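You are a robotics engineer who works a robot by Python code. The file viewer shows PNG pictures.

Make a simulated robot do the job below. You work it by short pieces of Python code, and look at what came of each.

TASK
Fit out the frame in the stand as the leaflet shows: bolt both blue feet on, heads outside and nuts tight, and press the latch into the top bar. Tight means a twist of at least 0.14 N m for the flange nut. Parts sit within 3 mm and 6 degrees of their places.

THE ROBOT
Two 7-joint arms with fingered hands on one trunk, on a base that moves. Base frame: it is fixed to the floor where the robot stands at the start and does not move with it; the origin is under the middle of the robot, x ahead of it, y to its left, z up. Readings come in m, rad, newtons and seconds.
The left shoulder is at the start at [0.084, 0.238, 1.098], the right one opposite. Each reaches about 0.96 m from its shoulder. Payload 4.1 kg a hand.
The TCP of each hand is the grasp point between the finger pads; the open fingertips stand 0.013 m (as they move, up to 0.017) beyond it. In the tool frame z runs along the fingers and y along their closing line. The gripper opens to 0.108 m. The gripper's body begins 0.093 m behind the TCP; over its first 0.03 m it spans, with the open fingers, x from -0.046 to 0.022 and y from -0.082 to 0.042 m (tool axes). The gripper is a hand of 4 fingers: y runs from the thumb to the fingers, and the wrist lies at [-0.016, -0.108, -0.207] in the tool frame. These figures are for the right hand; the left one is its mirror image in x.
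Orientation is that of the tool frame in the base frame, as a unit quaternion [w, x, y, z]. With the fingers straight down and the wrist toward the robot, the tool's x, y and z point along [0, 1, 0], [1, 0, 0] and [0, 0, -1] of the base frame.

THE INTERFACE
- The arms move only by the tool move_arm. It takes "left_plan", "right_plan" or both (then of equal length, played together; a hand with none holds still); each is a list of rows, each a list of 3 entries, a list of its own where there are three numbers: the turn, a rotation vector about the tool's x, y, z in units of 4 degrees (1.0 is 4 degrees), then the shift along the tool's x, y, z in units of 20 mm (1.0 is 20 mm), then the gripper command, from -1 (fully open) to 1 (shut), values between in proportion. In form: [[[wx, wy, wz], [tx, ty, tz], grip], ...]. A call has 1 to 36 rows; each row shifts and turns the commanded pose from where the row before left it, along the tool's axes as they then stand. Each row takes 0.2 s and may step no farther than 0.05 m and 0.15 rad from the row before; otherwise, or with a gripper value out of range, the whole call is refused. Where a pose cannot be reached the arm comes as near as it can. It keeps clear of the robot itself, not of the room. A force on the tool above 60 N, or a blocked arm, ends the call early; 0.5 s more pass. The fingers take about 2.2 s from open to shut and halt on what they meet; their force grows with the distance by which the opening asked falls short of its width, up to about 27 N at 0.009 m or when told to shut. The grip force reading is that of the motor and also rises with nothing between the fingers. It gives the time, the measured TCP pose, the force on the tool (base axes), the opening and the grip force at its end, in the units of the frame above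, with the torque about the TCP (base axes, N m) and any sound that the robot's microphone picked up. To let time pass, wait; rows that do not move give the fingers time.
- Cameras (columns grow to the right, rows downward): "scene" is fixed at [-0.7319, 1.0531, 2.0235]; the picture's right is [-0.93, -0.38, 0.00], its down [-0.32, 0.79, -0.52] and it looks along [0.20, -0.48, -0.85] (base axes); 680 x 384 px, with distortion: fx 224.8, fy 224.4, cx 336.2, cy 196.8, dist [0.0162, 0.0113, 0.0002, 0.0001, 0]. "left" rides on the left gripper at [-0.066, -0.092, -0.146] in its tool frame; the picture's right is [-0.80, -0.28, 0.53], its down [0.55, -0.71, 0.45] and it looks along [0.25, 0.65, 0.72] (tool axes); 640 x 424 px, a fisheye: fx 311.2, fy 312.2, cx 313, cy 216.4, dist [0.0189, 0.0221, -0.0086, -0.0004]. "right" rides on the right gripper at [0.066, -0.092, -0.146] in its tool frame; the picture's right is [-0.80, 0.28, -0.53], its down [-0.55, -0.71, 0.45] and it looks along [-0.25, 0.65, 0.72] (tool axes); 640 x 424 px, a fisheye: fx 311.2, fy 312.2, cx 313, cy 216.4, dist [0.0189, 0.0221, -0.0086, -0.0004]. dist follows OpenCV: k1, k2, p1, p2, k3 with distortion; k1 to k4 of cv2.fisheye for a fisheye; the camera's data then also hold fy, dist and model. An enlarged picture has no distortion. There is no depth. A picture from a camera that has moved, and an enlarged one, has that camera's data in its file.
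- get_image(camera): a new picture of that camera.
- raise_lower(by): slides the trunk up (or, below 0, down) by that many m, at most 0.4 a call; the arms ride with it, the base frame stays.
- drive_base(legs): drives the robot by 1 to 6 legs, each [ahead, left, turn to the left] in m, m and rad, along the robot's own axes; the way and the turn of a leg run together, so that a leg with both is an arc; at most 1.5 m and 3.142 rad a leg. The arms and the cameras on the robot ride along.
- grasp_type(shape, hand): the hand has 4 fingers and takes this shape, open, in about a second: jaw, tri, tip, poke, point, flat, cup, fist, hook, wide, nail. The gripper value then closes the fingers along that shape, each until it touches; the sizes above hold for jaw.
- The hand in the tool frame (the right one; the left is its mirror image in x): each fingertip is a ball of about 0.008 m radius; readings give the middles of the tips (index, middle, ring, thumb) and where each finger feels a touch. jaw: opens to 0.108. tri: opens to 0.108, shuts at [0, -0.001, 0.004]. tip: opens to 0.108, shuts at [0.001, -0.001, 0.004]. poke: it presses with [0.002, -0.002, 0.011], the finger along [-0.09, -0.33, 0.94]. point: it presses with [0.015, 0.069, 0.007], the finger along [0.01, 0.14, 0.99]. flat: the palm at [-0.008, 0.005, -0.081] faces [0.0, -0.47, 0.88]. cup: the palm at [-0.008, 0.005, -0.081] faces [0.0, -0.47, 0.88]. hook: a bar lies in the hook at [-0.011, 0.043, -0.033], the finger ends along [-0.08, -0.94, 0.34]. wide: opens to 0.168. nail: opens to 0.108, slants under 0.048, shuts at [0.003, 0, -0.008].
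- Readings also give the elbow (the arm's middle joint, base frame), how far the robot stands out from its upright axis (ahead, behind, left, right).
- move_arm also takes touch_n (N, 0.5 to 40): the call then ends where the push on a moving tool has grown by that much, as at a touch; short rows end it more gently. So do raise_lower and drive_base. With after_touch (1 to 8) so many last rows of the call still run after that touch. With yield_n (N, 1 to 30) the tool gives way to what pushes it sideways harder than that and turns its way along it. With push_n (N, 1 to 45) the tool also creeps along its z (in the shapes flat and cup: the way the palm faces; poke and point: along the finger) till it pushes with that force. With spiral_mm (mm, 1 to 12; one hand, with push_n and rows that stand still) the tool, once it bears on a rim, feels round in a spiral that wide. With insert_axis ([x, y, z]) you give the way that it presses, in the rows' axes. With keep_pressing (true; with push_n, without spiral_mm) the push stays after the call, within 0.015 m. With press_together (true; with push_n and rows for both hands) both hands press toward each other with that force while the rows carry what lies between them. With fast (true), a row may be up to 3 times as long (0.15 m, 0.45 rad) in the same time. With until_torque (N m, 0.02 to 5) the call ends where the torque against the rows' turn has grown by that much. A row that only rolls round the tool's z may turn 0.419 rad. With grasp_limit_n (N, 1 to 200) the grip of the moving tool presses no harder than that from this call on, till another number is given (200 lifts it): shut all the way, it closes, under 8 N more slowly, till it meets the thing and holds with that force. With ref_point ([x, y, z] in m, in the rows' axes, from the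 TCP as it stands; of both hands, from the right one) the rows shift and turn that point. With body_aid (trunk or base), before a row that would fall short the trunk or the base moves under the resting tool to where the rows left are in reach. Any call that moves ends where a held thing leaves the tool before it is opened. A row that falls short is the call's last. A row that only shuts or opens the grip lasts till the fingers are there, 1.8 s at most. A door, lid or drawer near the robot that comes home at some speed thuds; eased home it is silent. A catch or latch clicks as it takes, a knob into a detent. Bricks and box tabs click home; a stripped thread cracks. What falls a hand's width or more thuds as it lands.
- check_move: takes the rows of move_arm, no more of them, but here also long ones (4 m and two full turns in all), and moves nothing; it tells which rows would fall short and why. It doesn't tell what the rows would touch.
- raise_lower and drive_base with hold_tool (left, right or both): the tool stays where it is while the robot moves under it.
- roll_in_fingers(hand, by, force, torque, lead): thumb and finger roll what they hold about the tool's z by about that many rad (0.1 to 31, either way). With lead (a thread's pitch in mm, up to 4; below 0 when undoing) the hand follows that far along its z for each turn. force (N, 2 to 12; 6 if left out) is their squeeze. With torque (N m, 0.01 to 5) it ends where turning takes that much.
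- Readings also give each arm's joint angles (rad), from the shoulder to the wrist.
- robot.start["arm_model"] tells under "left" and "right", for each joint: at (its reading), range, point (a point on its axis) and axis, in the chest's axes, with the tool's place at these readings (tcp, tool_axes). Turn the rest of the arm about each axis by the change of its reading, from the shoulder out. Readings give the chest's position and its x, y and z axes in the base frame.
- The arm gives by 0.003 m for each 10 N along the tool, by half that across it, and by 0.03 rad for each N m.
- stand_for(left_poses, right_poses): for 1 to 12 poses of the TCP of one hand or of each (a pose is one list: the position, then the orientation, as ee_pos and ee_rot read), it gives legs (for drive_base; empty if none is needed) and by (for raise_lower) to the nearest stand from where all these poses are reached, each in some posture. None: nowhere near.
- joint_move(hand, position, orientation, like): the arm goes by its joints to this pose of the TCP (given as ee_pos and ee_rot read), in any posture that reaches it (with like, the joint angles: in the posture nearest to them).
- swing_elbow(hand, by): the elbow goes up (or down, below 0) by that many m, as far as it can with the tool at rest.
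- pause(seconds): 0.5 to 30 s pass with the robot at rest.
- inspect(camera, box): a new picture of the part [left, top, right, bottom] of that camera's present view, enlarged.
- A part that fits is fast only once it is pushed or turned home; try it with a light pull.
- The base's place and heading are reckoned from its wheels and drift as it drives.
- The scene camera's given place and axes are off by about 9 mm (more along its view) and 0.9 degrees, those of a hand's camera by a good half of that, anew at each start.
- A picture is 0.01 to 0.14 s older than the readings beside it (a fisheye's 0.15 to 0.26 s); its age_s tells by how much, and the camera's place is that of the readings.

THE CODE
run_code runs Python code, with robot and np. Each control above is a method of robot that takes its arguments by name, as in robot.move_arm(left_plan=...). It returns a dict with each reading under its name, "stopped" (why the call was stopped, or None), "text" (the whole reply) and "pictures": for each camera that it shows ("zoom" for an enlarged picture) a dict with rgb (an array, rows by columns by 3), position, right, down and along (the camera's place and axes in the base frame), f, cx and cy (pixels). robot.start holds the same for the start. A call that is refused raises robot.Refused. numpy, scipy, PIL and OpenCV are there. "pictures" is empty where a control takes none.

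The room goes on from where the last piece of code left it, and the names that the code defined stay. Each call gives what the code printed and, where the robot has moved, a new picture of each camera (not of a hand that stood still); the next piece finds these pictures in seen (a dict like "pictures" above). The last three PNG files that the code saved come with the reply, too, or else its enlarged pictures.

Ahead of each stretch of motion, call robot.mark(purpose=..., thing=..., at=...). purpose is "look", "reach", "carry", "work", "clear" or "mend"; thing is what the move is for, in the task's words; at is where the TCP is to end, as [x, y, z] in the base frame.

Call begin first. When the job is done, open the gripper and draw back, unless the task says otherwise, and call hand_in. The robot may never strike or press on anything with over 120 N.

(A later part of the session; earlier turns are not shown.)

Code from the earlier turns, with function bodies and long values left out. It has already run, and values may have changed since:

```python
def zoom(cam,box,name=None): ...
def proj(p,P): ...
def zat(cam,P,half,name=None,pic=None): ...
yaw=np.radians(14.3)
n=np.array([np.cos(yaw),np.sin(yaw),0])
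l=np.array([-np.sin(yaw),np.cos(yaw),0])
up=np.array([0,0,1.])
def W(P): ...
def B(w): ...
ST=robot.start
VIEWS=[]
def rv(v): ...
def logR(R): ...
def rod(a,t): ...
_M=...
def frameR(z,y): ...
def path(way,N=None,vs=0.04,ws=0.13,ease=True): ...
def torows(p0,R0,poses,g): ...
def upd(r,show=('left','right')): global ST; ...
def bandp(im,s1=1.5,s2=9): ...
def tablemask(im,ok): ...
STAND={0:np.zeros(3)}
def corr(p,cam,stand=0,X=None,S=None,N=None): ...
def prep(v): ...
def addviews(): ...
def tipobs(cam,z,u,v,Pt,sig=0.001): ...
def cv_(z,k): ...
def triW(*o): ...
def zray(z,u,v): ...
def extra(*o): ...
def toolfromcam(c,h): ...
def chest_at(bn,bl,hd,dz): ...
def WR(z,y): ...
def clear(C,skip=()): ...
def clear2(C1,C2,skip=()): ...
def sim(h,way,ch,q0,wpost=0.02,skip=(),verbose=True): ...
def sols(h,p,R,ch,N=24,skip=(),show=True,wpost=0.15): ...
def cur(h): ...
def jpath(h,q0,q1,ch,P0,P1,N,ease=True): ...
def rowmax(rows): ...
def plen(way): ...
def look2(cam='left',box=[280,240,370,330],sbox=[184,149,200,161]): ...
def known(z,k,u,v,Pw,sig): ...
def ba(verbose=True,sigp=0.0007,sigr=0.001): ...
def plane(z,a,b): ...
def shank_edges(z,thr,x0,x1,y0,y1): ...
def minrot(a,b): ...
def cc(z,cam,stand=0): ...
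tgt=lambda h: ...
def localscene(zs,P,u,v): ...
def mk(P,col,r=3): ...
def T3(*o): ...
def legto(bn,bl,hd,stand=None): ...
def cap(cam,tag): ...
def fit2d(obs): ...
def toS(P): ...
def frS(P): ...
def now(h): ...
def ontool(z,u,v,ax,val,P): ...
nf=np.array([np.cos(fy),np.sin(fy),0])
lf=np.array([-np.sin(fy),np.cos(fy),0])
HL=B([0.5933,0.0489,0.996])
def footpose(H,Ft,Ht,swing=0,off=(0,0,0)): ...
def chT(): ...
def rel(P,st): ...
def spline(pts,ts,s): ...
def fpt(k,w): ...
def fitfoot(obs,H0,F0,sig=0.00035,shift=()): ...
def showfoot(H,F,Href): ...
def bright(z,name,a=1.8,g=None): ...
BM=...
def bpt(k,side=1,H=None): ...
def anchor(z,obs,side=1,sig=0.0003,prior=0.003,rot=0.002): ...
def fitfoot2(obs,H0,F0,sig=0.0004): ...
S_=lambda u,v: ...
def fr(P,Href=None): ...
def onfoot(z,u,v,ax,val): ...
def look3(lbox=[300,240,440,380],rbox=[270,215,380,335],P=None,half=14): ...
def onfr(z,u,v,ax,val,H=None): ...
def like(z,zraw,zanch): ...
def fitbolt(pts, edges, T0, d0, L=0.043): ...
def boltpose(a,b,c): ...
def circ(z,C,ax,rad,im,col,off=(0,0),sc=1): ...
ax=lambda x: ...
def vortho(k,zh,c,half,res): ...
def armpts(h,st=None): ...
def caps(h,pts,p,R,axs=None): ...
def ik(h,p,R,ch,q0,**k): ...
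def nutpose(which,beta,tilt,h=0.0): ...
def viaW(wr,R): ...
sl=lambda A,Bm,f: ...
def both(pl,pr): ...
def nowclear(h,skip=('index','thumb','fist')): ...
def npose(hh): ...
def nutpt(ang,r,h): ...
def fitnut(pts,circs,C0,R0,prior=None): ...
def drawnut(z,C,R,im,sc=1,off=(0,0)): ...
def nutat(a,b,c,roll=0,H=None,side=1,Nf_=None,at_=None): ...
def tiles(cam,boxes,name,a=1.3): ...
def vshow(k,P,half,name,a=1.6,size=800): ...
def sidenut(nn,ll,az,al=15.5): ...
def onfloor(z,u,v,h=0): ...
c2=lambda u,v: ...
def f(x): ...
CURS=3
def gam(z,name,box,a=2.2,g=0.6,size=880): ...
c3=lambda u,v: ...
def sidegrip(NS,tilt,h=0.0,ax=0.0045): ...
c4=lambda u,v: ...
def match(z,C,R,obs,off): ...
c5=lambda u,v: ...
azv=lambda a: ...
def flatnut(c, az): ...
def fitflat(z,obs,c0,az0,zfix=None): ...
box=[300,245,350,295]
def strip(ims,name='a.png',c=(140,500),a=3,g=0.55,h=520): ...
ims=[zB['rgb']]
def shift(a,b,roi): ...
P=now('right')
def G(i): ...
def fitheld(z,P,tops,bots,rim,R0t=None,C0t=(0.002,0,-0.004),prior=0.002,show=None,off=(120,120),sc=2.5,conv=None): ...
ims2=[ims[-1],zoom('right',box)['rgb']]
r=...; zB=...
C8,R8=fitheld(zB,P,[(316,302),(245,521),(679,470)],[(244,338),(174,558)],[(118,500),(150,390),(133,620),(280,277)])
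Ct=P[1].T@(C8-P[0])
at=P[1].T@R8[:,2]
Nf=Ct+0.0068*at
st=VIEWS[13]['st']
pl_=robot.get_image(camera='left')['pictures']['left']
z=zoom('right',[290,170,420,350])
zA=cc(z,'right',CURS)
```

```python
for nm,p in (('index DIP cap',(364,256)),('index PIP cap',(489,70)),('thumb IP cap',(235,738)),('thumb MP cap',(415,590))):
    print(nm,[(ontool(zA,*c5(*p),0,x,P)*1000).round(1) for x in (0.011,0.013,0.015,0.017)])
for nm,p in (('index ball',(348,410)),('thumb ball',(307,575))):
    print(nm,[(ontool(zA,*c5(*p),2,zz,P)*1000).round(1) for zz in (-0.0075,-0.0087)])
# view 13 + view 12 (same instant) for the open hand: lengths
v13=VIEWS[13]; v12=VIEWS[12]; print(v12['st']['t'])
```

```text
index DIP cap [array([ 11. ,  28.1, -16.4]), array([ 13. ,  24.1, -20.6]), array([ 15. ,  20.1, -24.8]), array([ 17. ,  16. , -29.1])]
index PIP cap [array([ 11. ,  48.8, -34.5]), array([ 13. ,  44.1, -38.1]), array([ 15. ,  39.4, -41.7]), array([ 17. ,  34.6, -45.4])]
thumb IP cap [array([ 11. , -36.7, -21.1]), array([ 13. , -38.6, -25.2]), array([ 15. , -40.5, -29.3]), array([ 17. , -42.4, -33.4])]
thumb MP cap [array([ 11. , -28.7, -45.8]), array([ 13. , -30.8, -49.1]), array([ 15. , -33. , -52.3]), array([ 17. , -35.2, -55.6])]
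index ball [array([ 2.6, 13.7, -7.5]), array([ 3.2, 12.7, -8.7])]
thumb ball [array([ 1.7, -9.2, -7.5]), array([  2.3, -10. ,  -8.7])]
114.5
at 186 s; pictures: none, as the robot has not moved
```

```python
print(_M['right']['rng'].round(2).T)
Pn=nutat(0,-21,0,roll=180,Nf_=Nf,at_=at); print(W(Pn[0]),Pn[1].T@np.stack([nf,lf,up],1))
for st_ in [(-0.05,0.12,0,0),(-0.05,0.12,0,0.12),(0.0,0.12,0,0.1),(-0.05,0.12,0,0.25),(0.0,0.05,10,0.15)]:
    ch=chest_at(*st_); print(st_)
    s=sols('right',*Pn,ch)
    for x in s[:4]: print('   ',x)
```

```text
[[-1.15 -0.4  -2.57  0.03 -2.86 -2.01 -3.  ]
 [ 2.97  2.57  2.57  2.51  2.86  2.01  3.  ]]
[0.5901 0.0255 0.9975] [[ 0.9968 -0.0789 -0.0083]
 [ 0.0083  0.2076 -0.9782]
 [ 0.0789  0.975   0.2076]]
(-0.05, 0.12, 0, 0)
    [ 0.92  1.04 -0.92  1.55 -0.77  0.93 -1.23] m 0.97 elbow [ 0.29 -0.39  1.02] (np.float64(0.007), 'index', 'legL')
    [ 0.89  1.05 -0.67  1.87  2.11 -0.92  2.39] m 0.62 elbow [ 0.28 -0.4   1.02] (np.float64(0.007), 'index', 'legL')
    [ 1.9   1.06 -2.15  1.61 -2.74 -0.76  1.25] m 0.12 elbow [ 0.33 -0.32  1.27] (np.float64(0.007), 'index', 'legL')
    [ 2.04 -0.01  2.54  1.49 -1.2  -1.96  0.79] m 0.03 elbow [0.38 0.03 1.23] (np.float64(0.007), 'index', 'legL')
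    (array([ 0.9238,  1.039 , -0.9166,  1.5462, -0.7658,  0.9278, -1.2285]), np.float64(0.9670854180118444), array([ 0.2894, -0.3945,  1.0171]), (np.float64(0.007), 'index', 'legL'))
    (array([ 0.8944,  1.0509, -0.67  ,  1.8716,  2.1111, -0.9176,  2.3864]), np.float64(0.6156088684353649), array([ 0.2824, -0.4015,  1.0198]), (np.float64(0.007), 'index', 'legL'))
    (array([ 1.8966,  1.0607, -2.1478,  1.6114, -2.7389, -0.7622,  1.2517]), np.float64(0.12346112749480076), array([ 0.3253, -0.3218,  1.271 ]), (np.float64(0.007), 'index', 'legL'))
    (array([ 2.036 , -0.008 ,  2.5356,  1.4896, -1.2014, -1.9631,  0.7858]), np.float64(0.029999999999999805), array([0.3816, 0.0266, 1.2343]), (np.float64(0.007), 'index', 'legL'))
(-0.05, 0.12, 0, 0.12)
    [ 0.72  0.89 -0.84  1.42 -0.89  0.95 -1.38] m 1.05 elbow [ 0.27 -0.37  1.05] (np.float64(0.007), 'index', 'legL')
    [ 0.77  0.97 -0.76  1.78  2.08 -0.85  2.17] m 0.74 elbow [ 0.27 -0.39  1.09] (np.float64(0.007), 'index', 'legL')
    [ 1.34  1.08 -1.93  1.66  0.28  0.62 -2.22] m 0.63 elbow [ 0.32 -0.38  1.23] (np.float64(0.007), 'index', 'legL')
    [ 1.63  0.96 -2.08  1.5  -2.72 -0.73  1.06] m 0.15 elbow [ 0.36 -0.32  1.31] (np.float64(0.007), 'index', 'legL')
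    (array([ 0.7201,  0.8863, -0.8375,  1.4234, -0.8917,  0.9524, -1.3818]), np.float64(1.0547275061277306), array([ 0.271 , -0.3712,  1.0529]), (np.float64(0.007), 'index', 'legL'))
    (array([ 0.7688,  0.9662, -0.7637,  1.7773,  2.0789, -0.8531,  2.1739]), np.float64(0.7359774720035568), array([ 0.2718, -0.3894,  1.0859]), (np.float64(0.007), 'index', 'legL'))
    (array([ 1.3446,  1.0849, -1.9334,  1.6612,  0.2847,  0.6175, -2.2198]), np.float64(0.6322325294968816), array([ 0.3235, -0.3756,  1.2334]), (np.float64(0.007), 'index', 'legL'))
    (array([ 1.6334,  0.9642, -2.0826,  1.505 , -2.7165, -0.7335,  1.0586]), np.float64(0.14588423250539684), array([ 0.3604, -0.3161,  1.3064]), (np.float64(0.007), 'index', 'legL'))
(0.0, 0.12, 0, 0.1)
    [ 0.66  0.98 -0.81  1.64 -0.92  0.88 -1.29] m 0.88 elbow [ 0.29 -0.4   1.04] (np.float64(0.007), 'index', 'legL')
    [ 1.3   1.2  -1.86  1.86  0.19  0.51 -2.17] m 0.66 elbow [ 0.34 -0.41  1.22] (np.float64(0.007), 'index', 'legL')
    [ 0.58  0.94 -0.54  2.    1.88 -0.94  2.38] m 0.52 elbow [ 0.28 -0.4   1.02] (np.float64(0.007), 'index', 'legL')
    [ 1.72  1.04 -2.16  1.7  -2.62 -0.66  0.96] m 0.24 elbow [ 0.39 -0.33  1.32] (np.float64(0.007), 'index', 'legL')
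    (array([ 0.6559,  0.9831, -0.8133,  1.6357, -0.9218,  0.8769, -1.2862]), np.float64(0.8775529763815084), array([ 0.2922, -0.401 ,  1.0431]), (np.float64(0.007), 'index', 'legL'))
    (array([ 1.3042,  1.2003, -1.8627,  1.8577,  0.1871,  0.5123, -2.1682]), np.float64(0.6555633814997579), array([ 0.3413, -0.4064,  1.2204]), (np.float64(0.007), 'index', 'legL'))
    (array([ 0.5789,  0.9438, -0.5378,  1.9957,  1.8824, -0.9356,  2.3759]), np.float64(0.5175871757902057), array([ 0.2794, -0.3994,  1.0246]), (np.float64(0.007), 'index', 'legL'))
    (array([ 1.7237,  1.0435, -2.1642,  1.703 , -2.6237, -0.66  ,  0.959 ]), np.float64(0.23864188403777709), array([ 0.3899, -0.3329,  1.3183]), (np.float64(0.007), 'index', 'legL'))
(-0.05, 0.12, 0, 0.25)
    [ 0.64  0.76 -0.96  1.2  -0.78  0.92 -1.7 ] m 1.08 elbow [ 0.26 -0.34  1.13] (np.float64(0.007), 'index', 'legL')
    [ 0.6   0.76 -0.7   1.55  1.97 -0.94  1.95] m 0.89 elbow [ 0.25 -0.35  1.13] (np.float64(0.007), 'index', 'legL')
    [ 0.42  0.4  -0.18  1.56  1.52 -1.38  2.04] m 0.62 elbow [ 0.22 -0.25  1.04] (np.float64(0.007), 'index', 'legL')
    [ 1.36  0.81 -2.01  1.26 -2.73 -0.78  0.92] m 0.13 elbow [ 0.38 -0.3   1.33] (np.float64(0.007), 'index', 'legL')
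    (array([ 0.6436,  0.7624, -0.9645,  1.1957, -0.7849,  0.9228, -1.6999]), np.float64(1.0842853069079013), array([ 0.2623, -0.3397,  1.1333]), (np.float64(0.007), 'index', 'legL'))
    (array([ 0.5992,  0.761 , -0.6988,  1.5514,  1.9701, -0.936 ,  1.948 ]), np.float64(0.8922214275825182), array([ 0.253 , -0.3455,  1.1298]), (np.float64(0.007), 'index', 'legL'))
    (array([ 0.4205,  0.4028, -0.1785,  1.5587,  1.5195, -1.3829,  2.0356]), np.float64(0.6242323811920214), array([ 0.216 , -0.2503,  1.0368]), (np.float64(0.007), 'index', 'legL'))
    (array([ 1.3583,  0.8123, -2.0082,  1.2646, -2.735 , -0.7758,  0.9228]), np.float64(0.12736065362720295), array([ 0.3791, -0.2954,  1.3288]), (np.float64(0.007), 'index', 'legL'))
(0.0, 0.05, 10, 0.15)
    [ 0.53  1.08 -0.88  1.74 -0.88  0.62 -1.35] m 0.78 elbow [ 0.34 -0.45  1.09] (np.float64(0.007), 'index', 'legL')
    [ 0.75  1.2  -1.27  1.82 -0.43  0.43 -1.7 ] m 0.69 elbow [ 0.36 -0.46  1.16] (np.float64(0.007), 'index', 'legL')
    [ 0.95  1.26 -1.27  2.06  2.35 -0.31  2.02] m 0.46 elbow [ 0.38 -0.45  1.21] (np.float64(0.007), 'index', 'legL')
    [ 0.49  1.09 -0.69  2.09  1.79 -0.62  2.43] m 0.42 elbow [ 0.33 -0.46  1.1 ] (np.float64(0.007), 'index', 'legL')
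    (array([ 0.5283,  1.0759, -0.8835,  1.7369, -0.8774,  0.6229, -1.3472]), np.float64(0.7763627124775794), array([ 0.3381, -0.4481,  1.0924]), (np.float64(0.007), 'index', 'legL'))
    (array([ 0.7463,  1.1993, -1.2711,  1.8203, -0.4298,  0.4286, -1.703 ]), np.float64(0.6929764777595693), array([ 0.364 , -0.4556,  1.1566]), (np.float64(0.007), 'index', 'legL'))
    (array([ 0.949 ,  1.2632, -1.2655,  2.0564,  2.3513, -0.3141,  2.0231]), np.float64(0.45682767111836986), array([ 0.3847, -0.4511,  1.2142]), (np.float64(0.007), 'index', 'legL'))
    (array([ 0.4913,  1.0873, -0.6925,  2.0945,  1.7874, -0.6211,  2.4311]), np.float64(0.41875518434135683), array([ 0.3305, -0.4553,  1.095 ]), (np.float64(0.007), 'index', 'legL'))
at 186 s; pictures: none, as the robot has not moved
```

```python
P0=now('right'); bx=W([*ST['robot x, y, heading'][:2],0])
Pt=(B([bx[0],bx[1],0.12])+0.47*azv(15)-0.20*azv(105),frameR(-up,azv(5)))
P1=(P0[0]+0.03*up-0.008*n,P0[1]); P2=(0.5*(P1[0]+Pt[0])+0.01*up-0.02*l,P0[1]@rv(0.3*logR(P0[1].T@Pt[1])))
sim('right',[P0,P1,P2,Pt],chT(),ST['right_joint angles'],wpost=0,skip=('thumb','index'))
pr=path([P0,P1,P2,Pt],vs=0.022,ws=0.11); print(len(pr),W(Pt[0]))
def nutlook(name='a.png',prev=None):
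    z=zoom('right',box); 
    if prev is not None:
        print('nut',shift(prev,z['rgb'],(150,215,265,320)),'thumb',shift(prev,z['rgb'],(205,400,260,480)),'index',shift(prev,z['rgb'],(290,100,400,220)))
        strip([prev,z['rgb']],name,a=2.2,h=600)
    return z
ref=ims2[-1]
robot.mark(purpose='mend',thing='dropped flange nut (carry it back)',at=[float(x) for x in Pt[0]])
r=robot.move_arm(right_plan=torows(*P0,pr,1.0)); upd(r,show=('right',)); print(ST['right_fingertips'])
z=nutlook(prev=ref)
```

```text
right err 0.000 margin 0.64 q [ 0.05  0.56 -0.87  1.87 -0.22 -1.2   1.25] elbow [ 0.21 -1.16  0.36] (np.float64(0.029), 'palm', 'tleg2', [0.64, -0.96, 0.03])
13 [ 0.4983 -0.8505  0.12  ]
t 189.4 stopped: None
right W [ 0.5025 -0.8507  0.1199] F(W) [-0.2413  0.2679 -0.1   ] T(W) [0.0025 0.0097 0.04  ] gap 0.0077 gf 1.6 elbowW [ 0.2122 -1.1592  0.3577] q [0.049, 0.567, -0.876, 1.878, -0.216, -1.203, 1.25]
  > right_touch: [[0.0014, 0.0054, -0.0048], -, -, [-0.0023, -0.0057, -0.0007]]
  > right joints allow a turn about the tool's z of: [0.524, -6.283]
[[0.0021, 0.0125, -0.008], [-0.0084, -0.0044, -0.0541], [-0.0261, -0.0061, -0.0635], [0.0019, -0.0122, -0.0087]]
nut [1.51 1.56] thumb [ 0.18 -1.82] index [  9.91 -30.02]
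at 189 s; pictures: scene, right, a.png
```

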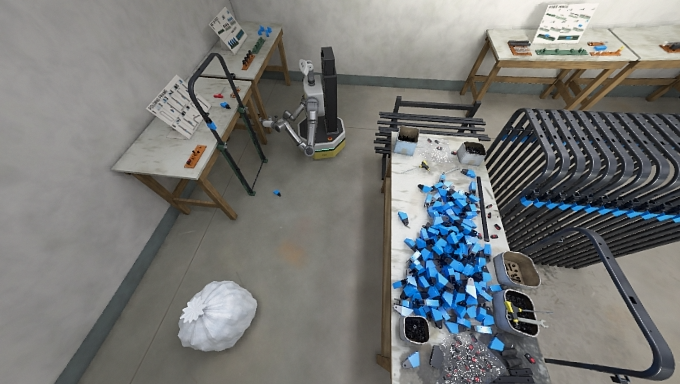

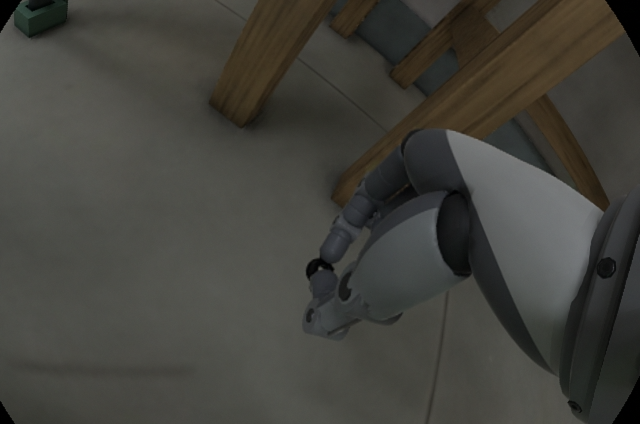

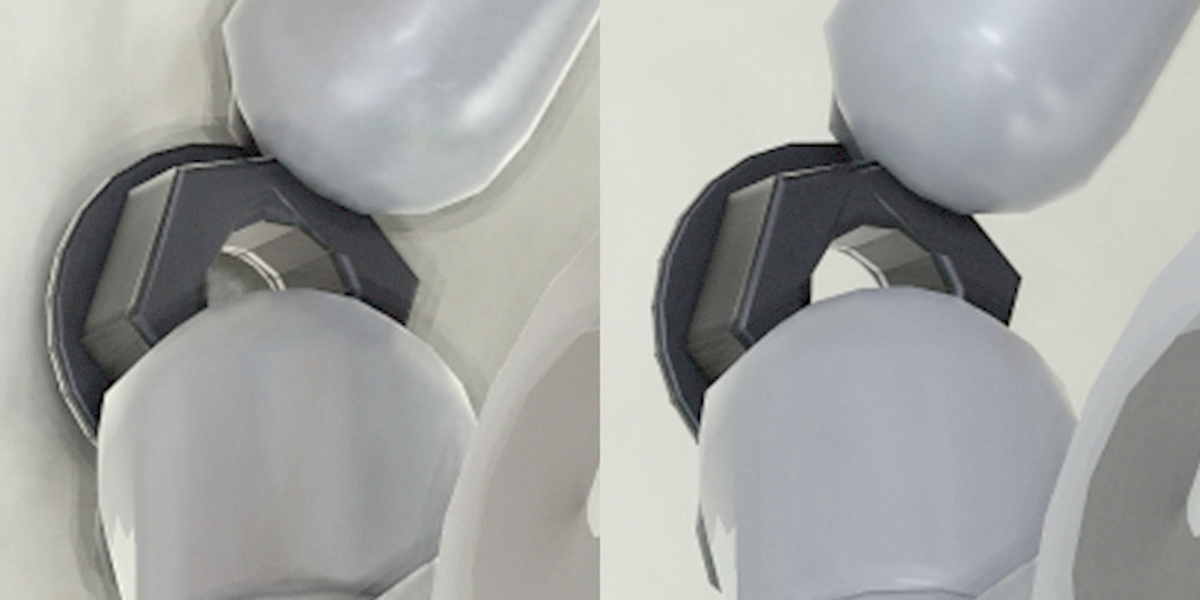

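```python
ref=z['rgb']
leg=legto(-0.05,0.125,0); print(leg)
robot.mark(purpose='mend',thing='dropped flange nut (carry it back)',at=[float(x) for x in B([0.42,-0.08,0.12])])
r=robot.drive_base(legs=[leg]); upd(r); print(ST['right_fingertips'],W([*ST['robot x, y, heading'][:2],0]),np.degrees(ST['robot x, y, heading'][2]-yaw))
CURS=4; STAND[4]=STAND[3].copy()
z=nutlook(prev=ref)
```

```text
[0.08467448602992879, 0.9025608154614478, -0.27462454843058104]
t 194.2 stopped: None
left W [0.4755 0.2881 0.5998] F(W) [-1.2863 -0.1881 -0.5   ] T(W) [ 0.0167 -0.0559 -0.04  ] gap 0.0602 gf 0.1 elbowW [0.0836 0.6037 0.4144] q [0.127, 0.749, -0.086, 2.489, 0.866, -0.792, 1.639]
right W [ 0.4212 -0.0932  0.1196] F(W) [ 0.6327  0.4579 -0.5   ] T(W) [ 0.0025  0.0097 -0.02  ] gap 0.0077 gf 1.2 elbowW [ 0.0634 -0.3172  0.3547] q [0.049, 0.567, -0.876, 1.878, -0.216, -1.203, 1.25]
  > right_touch: [[0.0018, 0.0062, -0.0051], -, -, [-0.0023, -0.0063, -0.0003]]
[[0.0021, 0.0125, -0.008], [-0.0084, -0.0044, -0.0541], [-0.0261, -0.0061, -0.0635], [0.0019, -0.0122, -0.0087]] [-0.059   0.1013  0.    ] 0.99797312999298
nut [ 0.35 -0.25] thumb [-0.54  0.01] index [4.   3.21]
at 194 s; pictures: scene, right, left, a.png
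```

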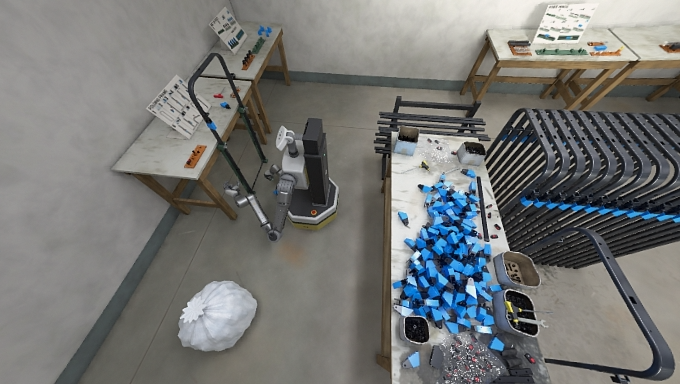

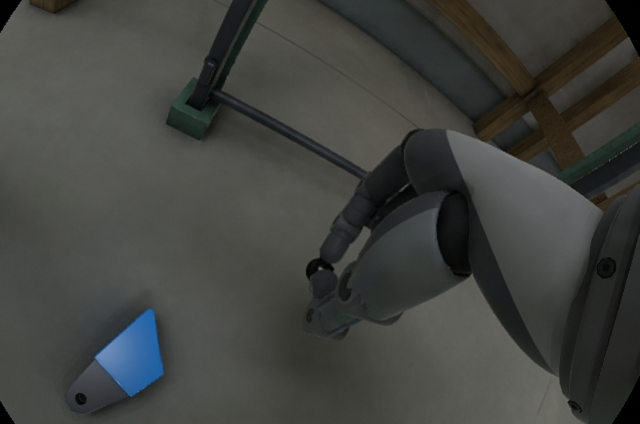

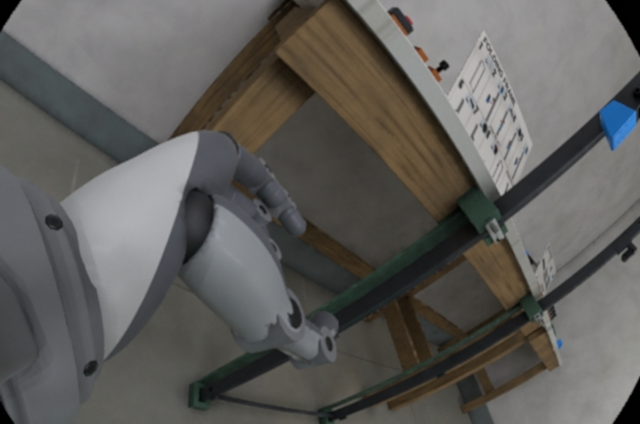

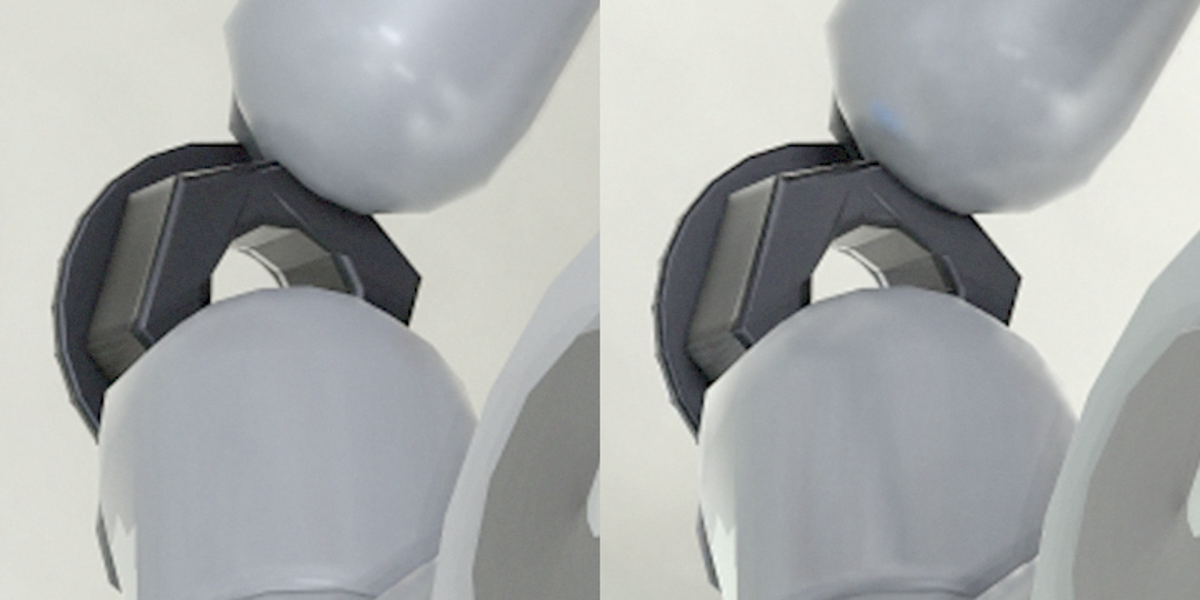

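```python
P0=now('right'); Rn0=nutat(0,-21,0,roll=180,Nf_=Nf,at_=at)[1]
Pt=(B([0.51,-0.05,0.59]),Rn0)
d=logR(P0[1].T@Rn0); print(np.degrees(np.linalg.norm(d)))
for mid in [B([0.48,-0.10,0.33]),B([0.50,-0.06,0.36])]:
    way=[P0,(mid,P0[1]@rv(0.5*d)),Pt]
    q,out=sim('right',way,chT(),ST['right_joint angles'],wpost=0)
    print(np.array([o[0] for o in out])[::3].round(2))
    pr=path(way,vs=0.035,ws=0.12); rows=torows(*P0,pr,1.0); print(len(rows),robot.check_move(right_plan=rows)['text'])
print(both([now('left')]*len(pr),pr))
```

```text
124.87935850085913
right err 0.000 margin 0.09 q [ 0.5   0.41  0.29  2.1   1.66 -1.84  2.65] elbow [ 0.24 -0.27  0.4 ] (np.float64(0.074), 'cam', 'table', [0.51, -0.05, 0.57])
[[ 0.07  0.58 -0.82  1.93 -0.08 -1.25  1.24]
 [ 0.14  0.6  -0.65  2.04  0.29 -1.43  1.27]
 [ 0.2   0.6  -0.45  2.07  0.63 -1.58  1.36]
 [ 0.27  0.58 -0.25  2.05  0.93 -1.71  1.49]
 [ 0.34  0.55 -0.08  2.03  1.18 -1.84  1.71]
 [ 0.4   0.5   0.07  2.03  1.39 -1.91  1.99]
 [ 0.45  0.46  0.2   2.05  1.56 -1.91  2.31]
 [ 0.5   0.41  0.29  2.1   1.66 -1.84  2.65]]
20 every row is in reach
right fingertips at the last pose, as now bent (base frame): [[0.51, 0.074, 0.577], [0.507, 0.024, 0.583], [0.49, 0.011, 0.584], [0.51, 0.068, 0.6]]
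right err 0.001 margin 0.03 q [ 0.52  0.35  0.33  2.1   1.63 -1.91  2.66] elbow [ 0.24 -0.25  0.4 ] (np.float64(0.07), 'cam', 'table', [0.51, -0.05, 0.53])
[[ 0.08  0.57 -0.82  1.93 -0.08 -1.27  1.24]
 [ 0.17  0.57 -0.65  2.05  0.29 -1.47  1.28]
 [ 0.26  0.54 -0.45  2.07  0.61 -1.66  1.38]
 [ 0.36  0.49 -0.25  2.04  0.88 -1.81  1.54]
 [ 0.42  0.44 -0.06  2.02  1.11 -1.94  1.75]
 [ 0.46  0.43  0.09  2.03  1.34 -1.98  2.03]
 [ 0.49  0.39  0.22  2.05  1.52 -1.97  2.34]
 [ 0.52  0.35  0.33  2.1   1.63 -1.91  2.66]]
20 every row is in reach
right fingertips at the last pose, as now bent (base frame): [[0.51, 0.074, 0.577], [0.506, 0.023, 0.583], [0.49, 0.011, 0.584], [0.51, 0.068, 0.6]]
(np.float64(0.353), 'thumb', 'cam', 5)
at 194 s; pictures: scene
```

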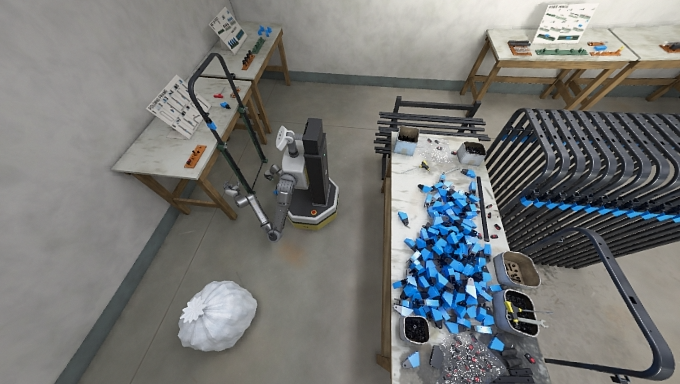

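```python
Rside=frameR(l,n); chU=(chT()[0]+0.4*up,chT()[1])
Pfin=nutat(0,-21,0,roll=180,Nf_=Nf,at_=at)
def blend(Ra,Rb,s): return Ra@rv(s*logR(Ra.T@Rb))
Rmid0=blend(P0[1],Rn0,0.5)
for s in (0.3,0.6,1.0):
  for mid in [B([0.50,-0.06,0.33]),B([0.46,0.0,0.3]),B([0.52,-0.14,0.35])]:
    way=[P0,(mid,blend(Rmid0,Rside,s)),Pt]; print(s,W(mid),len(path(way,vs=0.035,ws=0.12)),end=' ')
    q,out=sim('right',way,chT(),ST['right_joint angles'],wpost=0); Q=np.array([o[0] for o in out]); print('      max step',np.abs(np.diff(Q,axis=0)).max().round(2),end=' ')
    q,out=sim('right',[(Pt[0]+0.4*up,Pt[1]),Pfin],chU,q,wpost=0,skip=('index','thumb'))
```

```text
0.3 [ 0.5  -0.06  0.33] 21 right err 0.000 margin 0.40 q [ 0.46  0.68  0.09  2.09  1.8  -1.52  2.6 ] elbow [ 0.21 -0.36  0.45] (np.float64(0.075), 'cam', 'table', [0.51, -0.05, 0.59])
      max step 0.12 right err 0.000 margin 0.39 q [ 0.68  0.56 -0.09  1.88  1.64 -1.47  2.59] elbow [ 0.29 -0.3   0.87] (np.float64(0.031), 'fist', 'legL', [0.59, 0.03, 1.0])
0.3 [0.46 0.   0.3 ] 21 right err 0.000 margin 0.35 q [ 0.46  0.61  0.14  2.09  1.76 -1.61  2.62] elbow [ 0.22 -0.34  0.43] (np.float64(0.075), 'cam', 'table', [0.51, -0.05, 0.59])
      max step 0.11 right err 0.000 margin 0.38 q [ 0.67  0.5  -0.03  1.88  1.6  -1.54  2.59] elbow [ 0.29 -0.28  0.86] (np.float64(0.031), 'fist', 'legL', [0.59, 0.03, 1.0])
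0.3 [ 0.52 -0.14  0.35] 21 right err 0.000 margin 0.42 q [ 0.46  0.81  0.    2.09  1.86 -1.38  2.57] elbow [ 0.21 -0.39  0.48] (np.float64(0.075), 'cam', 'table', [0.51, -0.06, 0.57])
      max step 0.14 right err 0.000 margin 0.42 q [ 0.69  0.67 -0.19  1.87  1.72 -1.35  2.58] elbow [ 0.29 -0.33  0.89] (np.float64(0.031), 'fist', 'legL', [0.59, 0.03, 1.0])
0.6 [ 0.5  -0.06  0.33] 23 right err 0.000 margin 0.39 q [ 0.49  1.02 -0.18  2.08  2.   -1.15  2.49] elbow [ 0.2  -0.44  0.54] (np.float64(0.075), 'cam', 'table', [0.51, -0.05, 0.59])
      max step 0.12 right err 0.000 margin 0.47 q [ 0.75  0.84 -0.37  1.87  1.86 -1.15  2.53] elbow [ 0.28 -0.37  0.94] (np.float64(0.031), 'fist', 'legL', [0.59, 0.03, 1.0])
0.6 [0.46 0.   0.3 ] 23 right err 0.000 margin 0.32 q [ 0.48  0.96 -0.12  2.09  1.96 -1.22  2.52] elbow [ 0.2  -0.43  0.52] (np.float64(0.075), 'cam', 'table', [0.51, -0.05, 0.59])
      max step 0.1 right err 0.000 margin 0.45 q [ 0.73  0.79 -0.31  1.87  1.82 -1.21  2.55] elbow [ 0.28 -0.36  0.92] (np.float64(0.031), 'fist', 'legL', [0.59, 0.03, 1.0])
0.6 [ 0.52 -0.14  0.35] 23 right err 0.000 margin 0.44 q [ 0.56  1.16 -0.33  2.08  2.11 -1.02  2.41] elbow [ 0.19 -0.46  0.58] (np.float64(0.075), 'cam', 'table', [0.51, -0.05, 0.59])
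      max step 0.17 right err 0.000 margin 0.48 q [ 0.82  0.94 -0.51  1.87  1.96 -1.03  2.48] elbow [ 0.28 -0.39  0.98] (np.float64(0.031), 'fist', 'legL', [0.59, 0.03, 1.0])
1.0 [ 0.5  -0.06  0.33] 28 right err 0.403 margin 0.03 q [ 2.16  1.24 -2.54  2.15  0.89  0.8   2.97] elbow [ 0.25 -0.37  0.92] (np.float64(0.075), 'cam', 'table', [0.51, -0.05, 0.59])
      max step 0.33 right err 0.380 margin 0.03 q [ 2.12  0.91 -2.54  1.94  1.18  0.9   2.97] elbow [ 0.33 -0.27  1.32] (np.float64(0.031), 'fist', 'legL', [0.59, 0.03, 1.0])
1.0 [0.46 0.   0.3 ] 28 right err 0.000 margin 0.29 q [ 0.73  1.33 -0.61  2.06  2.32 -0.84  2.24] elbow [ 0.2  -0.47  0.66] (np.float64(0.075), 'cam', 'table', [0.51, -0.05, 0.59])
      max step 0.15 right err 0.000 margin 0.49 q [ 0.96  1.08 -0.75  1.86  2.15 -0.86  2.37] elbow [ 0.29 -0.41  1.04] (np.float64(0.031), 'fist', 'legL', [0.59, 0.03, 1.0])
1.0 [ 0.52 -0.14  0.35] 28 right err 0.403 margin 0.03 q [ 2.16  1.24 -2.54  2.15  0.89  0.8   2.97] elbow [ 0.25 -0.37  0.92] (np.float64(0.075), 'cam', 'table', [0.51, -0.05, 0.59])
      max step 0.29 right err 0.380 margin 0.03 q [ 2.12  0.91 -2.54  1.94  1.18  0.9   2.97] elbow [ 0.33 -0.27  1.32] (np.float64(0.031), 'fist', 'legL', [0.59, 0.03, 1.0])
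at 194 s; pictures: none, as the robot has not moved
```

```python
ref=z['rgb']
way=[P0,(B([0.51,-0.11,0.34]),blend(Rmid0,Rside,0.4)),Pt]
pr=path(way[:2],vs=0.035,ws=0.12); print(len(pr))
robot.mark(purpose='mend',thing='dropped flange nut (carry it back)',at=[float(x) for x in Pt[0]])
r=robot.move_arm(right_plan=torows(*P0,pr,1.0)); upd(r,show=('right',)); print(ST['right_fingertips'])
z=nutlook(prev=ref)
```

```text
11
t 197.4 stopped: None
right W [ 0.5111 -0.1077  0.3407] F(W) [ 0.437  0.095 -0.1  ] T(W) [-0.0315 -0.0023 -0.01  ] gap 0.0052 gf 1.9 elbowW [ 0.1072 -0.3946  0.4215] q [0.152, 0.785, -0.25, 2.021, 1.211, -1.047, 1.312]
  > right_touch: [[0.0025, 0.0058, -0.0051], -, -, [-0.0008, -0.0077, 0.0008]]
  > right joints allow a turn about the tool's z of: [2.618, -3.491]
[[0.0026, 0.0109, -0.007], [-0.0084, -0.0044, -0.0541], [-0.0271, -0.0084, -0.063], [0.002, -0.0109, -0.0084]]
nut [-1.68  7.7 ] thumb [2.19 9.65] index None
at 197 s; pictures: scene, right, a.png
```

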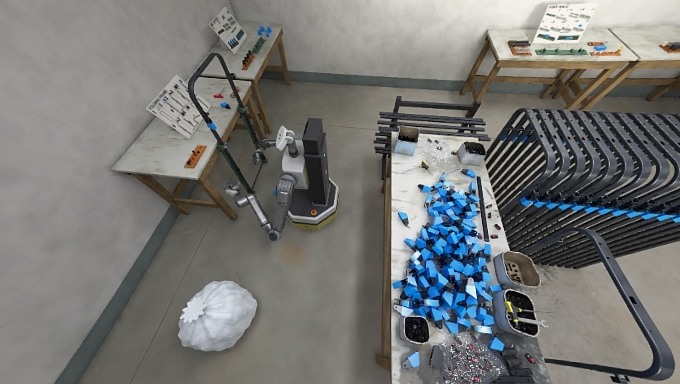

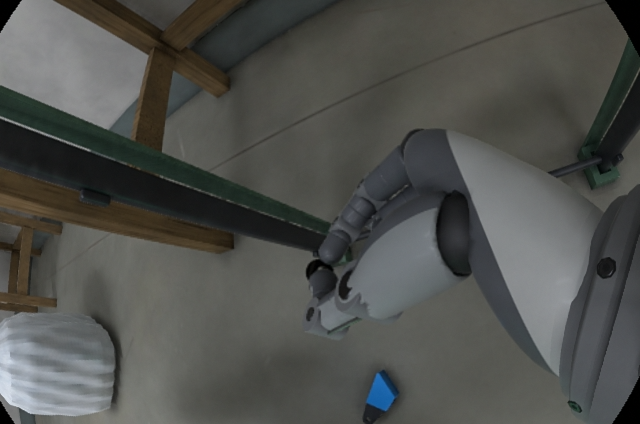

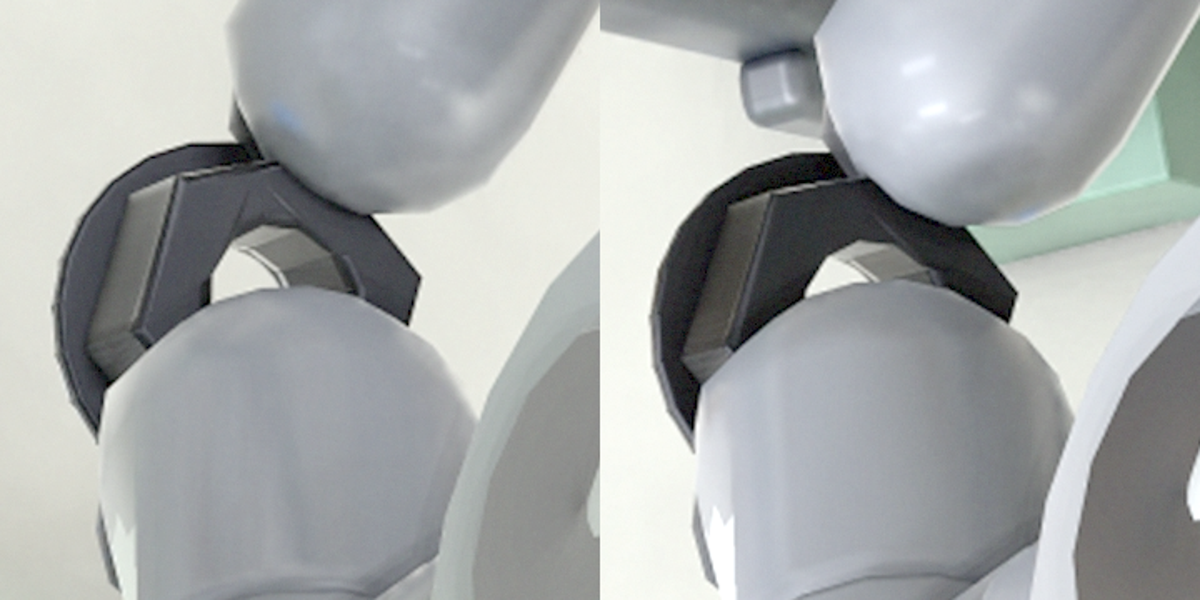

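```python
P=now('right'); z=zoom('right',box); zB=cc(z,'right',CURS); J=gam(zB,'a.png',[120,120,520,520],3.2,0.55,1000)
print(r['text'])
pl_=robot.get_image(camera='left')['pictures']['left']; print(proj(cc(pl_,'left',CURS),P[0]))
z2=zat('left',P[0],20); gam(z2,'b.png',[120,120,520,520],2.2,0.7,1000);
```

```text
t: 197.4
left_ee_pos: [0.3897, 0.3963, 0.5998]
left_ee_rot: [0.554, 0.396, 0.645, -0.347]
left_force: [-0.5, 0.0, 0.3]
left_torque: [0.02, -0.03, 0.02]
left_finger_gap: 0.0602
left_grip_force: 0.0
left_shape: nail
left_fingertips: [[0.0001, 0.0371, -0.0007], [0.0095, -0.0038, -0.051], [0.0269, -0.007, -0.0585], [0.003, -0.0384, -0.0038]]
left_joint angles: [0.127, 0.749, -0.086, 2.491, 0.864, -0.792, 1.639]
left_elbow: [-0.0684, 0.6039, 0.4149]
right_ee_pos: [0.5219, 0.0219, 0.3407]
right_ee_rot: [-0.518, 0.658, 0.523, 0.159]
right_force: [0.4, 0.2, -0.1]
right_torque: [-0.03, -0.01, -0.01]
right_finger_gap: 0.0052
right_grip_force: 1.9
right_shape: nail
right_fingertips: [[0.0026, 0.0109, -0.007], [-0.0084, -0.0044, -0.0541], [-0.0271, -0.0084, -0.063], [0.002, -0.0109, -0.0084]]
right_touch: [[0.0025, 0.0058, -0.0051], -, -, [-0.0008, -0.0077, 0.0008]]
right_joint angles: [0.152, 0.785, -0.25, 2.021, 1.211, -1.047, 1.312]
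right_elbow: [0.2013, -0.3559, 0.4215]
right joints allow a turn about the tool's z of: [2.618, -3.491]
trunk travel left (down, up): [-0.198, 0.742]
robot x, y, heading: [-0.0822, 0.0834, 0.267]
stands out: [0.617, 0.289, 0.577, 0.587]
chest position: [-0.0779, 0.0876, 0.6908]
chest axes: [[0.9637, 0.2671, -0.0026], [-0.2671, 0.9637, 0.0001], [0.0026, 0.0006, 1.0]]
[[353.5877 409.6202]]
at 197 s; pictures: a.png, b.png
```

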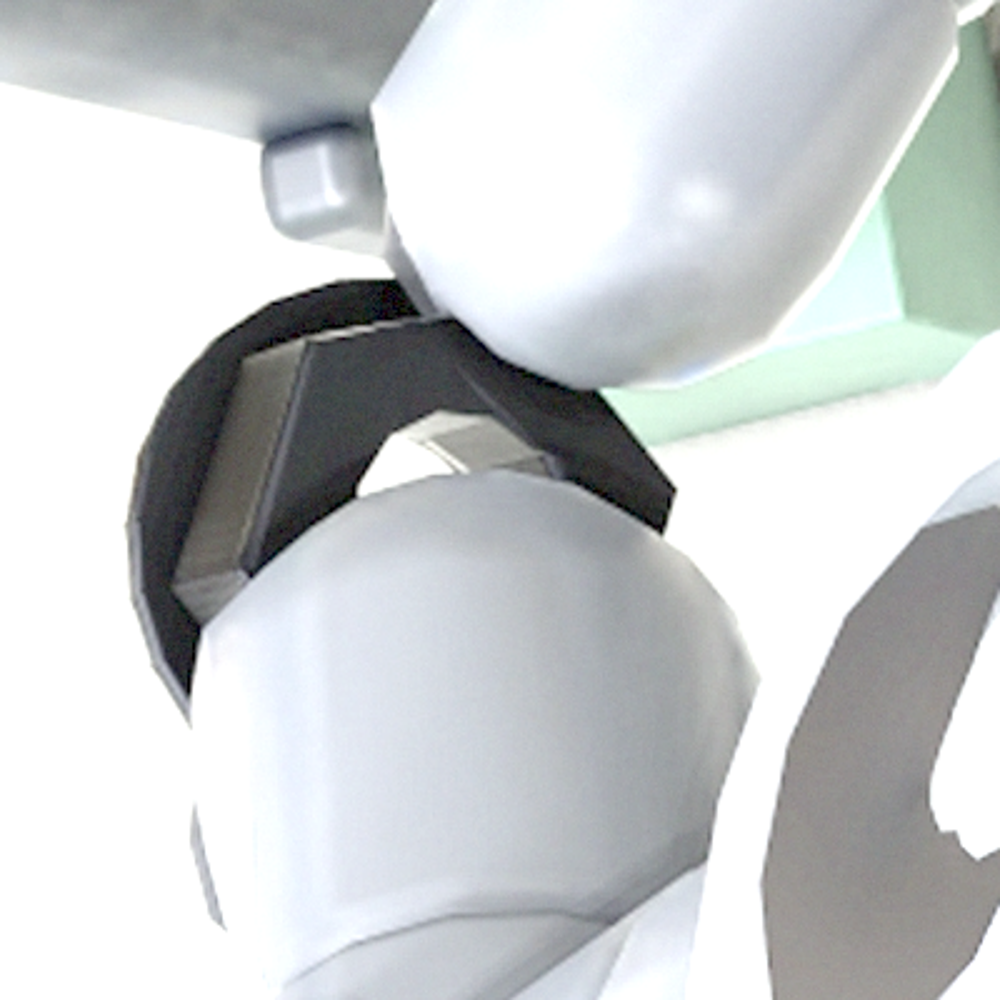

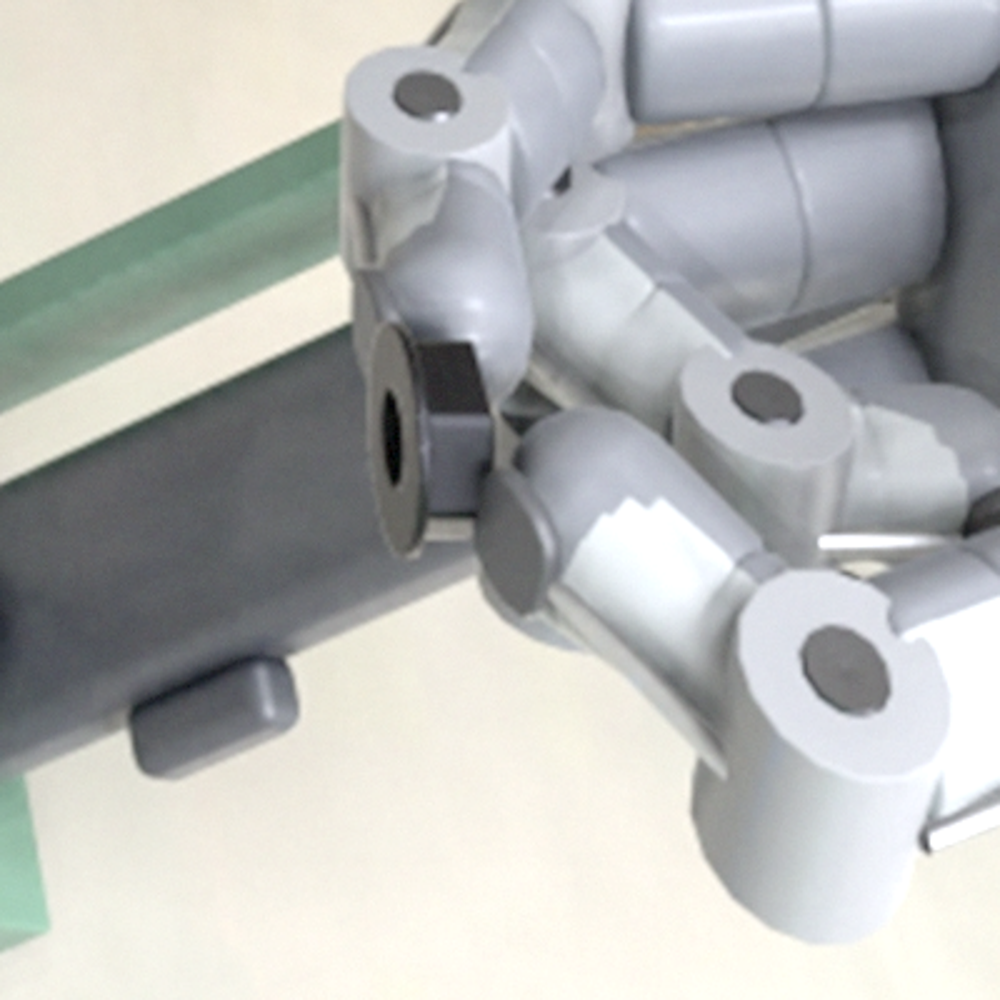

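```python
C9,R9=fitheld(zB,P,[(306,342),(246,574),(676,490)],[(244,359),(173,585)],[(127,525),(150,430),(148,640),(290,290)])
print('tool axes in W',np.stack([W(P[1][:,i]) for i in range(3)]).round(2))
P0=P; Rv_=frameR(-up,n)
a9=P[1].T@R9[:,2]; Nf9=P[1].T@(C9-P[0])+0.0068*a9
Rput=frameR(-up,azv(-10))@minrot(a9,[0,0,1])
Xput=B([0.48,-0.13,0.0])
def lowest(p,R):
    C=caps('right',[p]*8,p,R); return min((min(C[k][0][2],C[k][1][2])-C[k][2],k) for k in ('palm','fist','thumb','index','cam'))
for s in np.linspace(0,1,6):
    R=blend(P0[1],Rput,s); print(round(s,1),lowest(np.zeros(3),R),(R@np.array([-0.016,-0.108,-0.207])).round(2))
way=[P0,(Xput+0.045*up,P0[1]),(Xput+0.012*up-Rput@Nf9,Rput)]
q,out=sim('right',way,chT(),ST['right_joint angles'],wpost=0,skip=('index','thumb')); print(np.array([o[0] for o in out])[::3].round(2))
print(np.degrees(np.linalg.norm(logR(P0[1].T@Rput))))
```

```text
res [ 0.2 -0.8 -0.5 -0.1  0.7  0.4  0.4 -0.2 -0.1 -0.1  0.4  0.3 -0.2  0.4  0.2  0.5  0.2  0.1  0.1 -0.1  0.4 -0.2 -0.3 -0.6 -0.3]
top [ 2.2  0.2 -2.7] axis [-0.062  0.313  0.948] corner [ 0.158  0.941 -0.301]
tool axes in W [[ 0.52  0.4   0.75]
 [ 0.84 -0.13 -0.52]
 [-0.11  0.91 -0.41]]
0.0 (np.float64(-0.028819231863576628), 'fist') [-0.03 -0.19  0.13]
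0.2 (np.float64(-0.017451194842623863), 'fist') [-0.02 -0.17  0.16]
0.4 (np.float64(-0.006593091631961867), 'fist') [-0.02 -0.14  0.19]
0.6 (np.float64(-0.0016744278135403714), 'index') [-0.02 -0.11  0.21]
0.8 (np.float64(0.0004529838662323746), 'index') [-0.03 -0.07  0.22]
1.0 (np.float64(0.0018066038555964795), 'index') [-0.04 -0.03  0.23]
right err 0.000 margin 0.55 q [ 0.25  0.47 -0.76  1.37  0.3  -1.    0.95] elbow [ 0.14 -0.28  0.36] (np.float64(0.018), 'fist', 'floor', [0.48, -0.13, 0.04])
[[ 0.14  0.76 -0.27  1.96  1.21 -1.01  1.25]
 [ 0.1   0.69 -0.32  1.79  1.23 -0.91  1.05]
 [ 0.1   0.62 -0.36  1.56  1.32 -0.82  0.81]
 [ 0.16  0.52 -0.36  1.23  1.47 -0.78  0.48]
 [ 0.18  0.54 -0.5   1.31  1.17 -0.74  0.65]
 [ 0.2   0.54 -0.6   1.37  0.79 -0.81  0.83]
 [ 0.22  0.5  -0.69  1.39  0.48 -0.92  0.92]]
58.66716518774014
at 197 s; pictures: none, as the robot has not moved
```

```python
ref=zB['rgb']
Rpk=frameR(-up,azv(-10))@rod(np.array([1.,0,0]),np.radians(-4)); print('thumb tip lower by',((Rpk@np.array([0,0.0083,0]))[2]-(Rpk@np.array([0,-0.0083,0]))[2])*1000)
if (Rpk@np.array([0,1.,0]))[2]<0: Rpk=frameR(-up,azv(-10))@rod(np.array([1.,0,0]),np.radians(4))
print((Rpk@np.array([0,1.,0]))[2])
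W1=(Xput+0.05*up,P0[1]); W2=(Xput+0.022*up,blend(P0[1],Rpk,0.55)); W3=(Xput+0.011*up,Rpk)
for w in (W1,W2,W3): print(lowest(*w))
pr=path([P0,W1,W2,W3],vs=0.035,ws=0.12); print(len(pr))
robot.mark(purpose='mend',thing='flange nut (set it down to grip it anew)',at=[float(x) for x in Xput+0.002*up])
r=robot.move_arm(right_plan=torows(*P0,pr,1.0)); upd(r,show=('right',)); print(ST['right_fingertips'])
z=nutlook(prev=ref)
```

```text
thumb tip lower by 1.15795746415248
0.0697564737441253
(np.float64(0.02118076813642338), 'fist')
(np.float64(0.025278788814528195), 'index')
(np.float64(0.020404458834124853), 'thumb')
20
t 201.5 stopped: stopped in row 19 (right hand): the held thing left the tool; the commanded pose is now the measured one
right W [ 0.4823 -0.1331  0.0176] F(W) [ 0.8227 -0.4161 -0.2   ] T(W) [ 0.0122  0.0072 -0.01  ] gap 0.0 gf 1.3 elbowW [ 0.0581 -0.2457  0.3266] q [0.028, 0.337, -0.473, 1.417, 0.093, -0.716, 0.888]
  > right joints allow a turn about the tool's z of: [0.175, -0.873]
  > stopped in row 19 (right hand): the held thing left the tool; the commanded pose is now the measured one
[[0.0035, 0.0061, -0.0063], [-0.0099, -0.0042, -0.0521], [-0.0273, -0.008, -0.0604], [0.002, -0.0065, -0.0078]]
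nut None thumb [12.26  9.15] index None
at 201 s; pictures: scene, right, a.png
```

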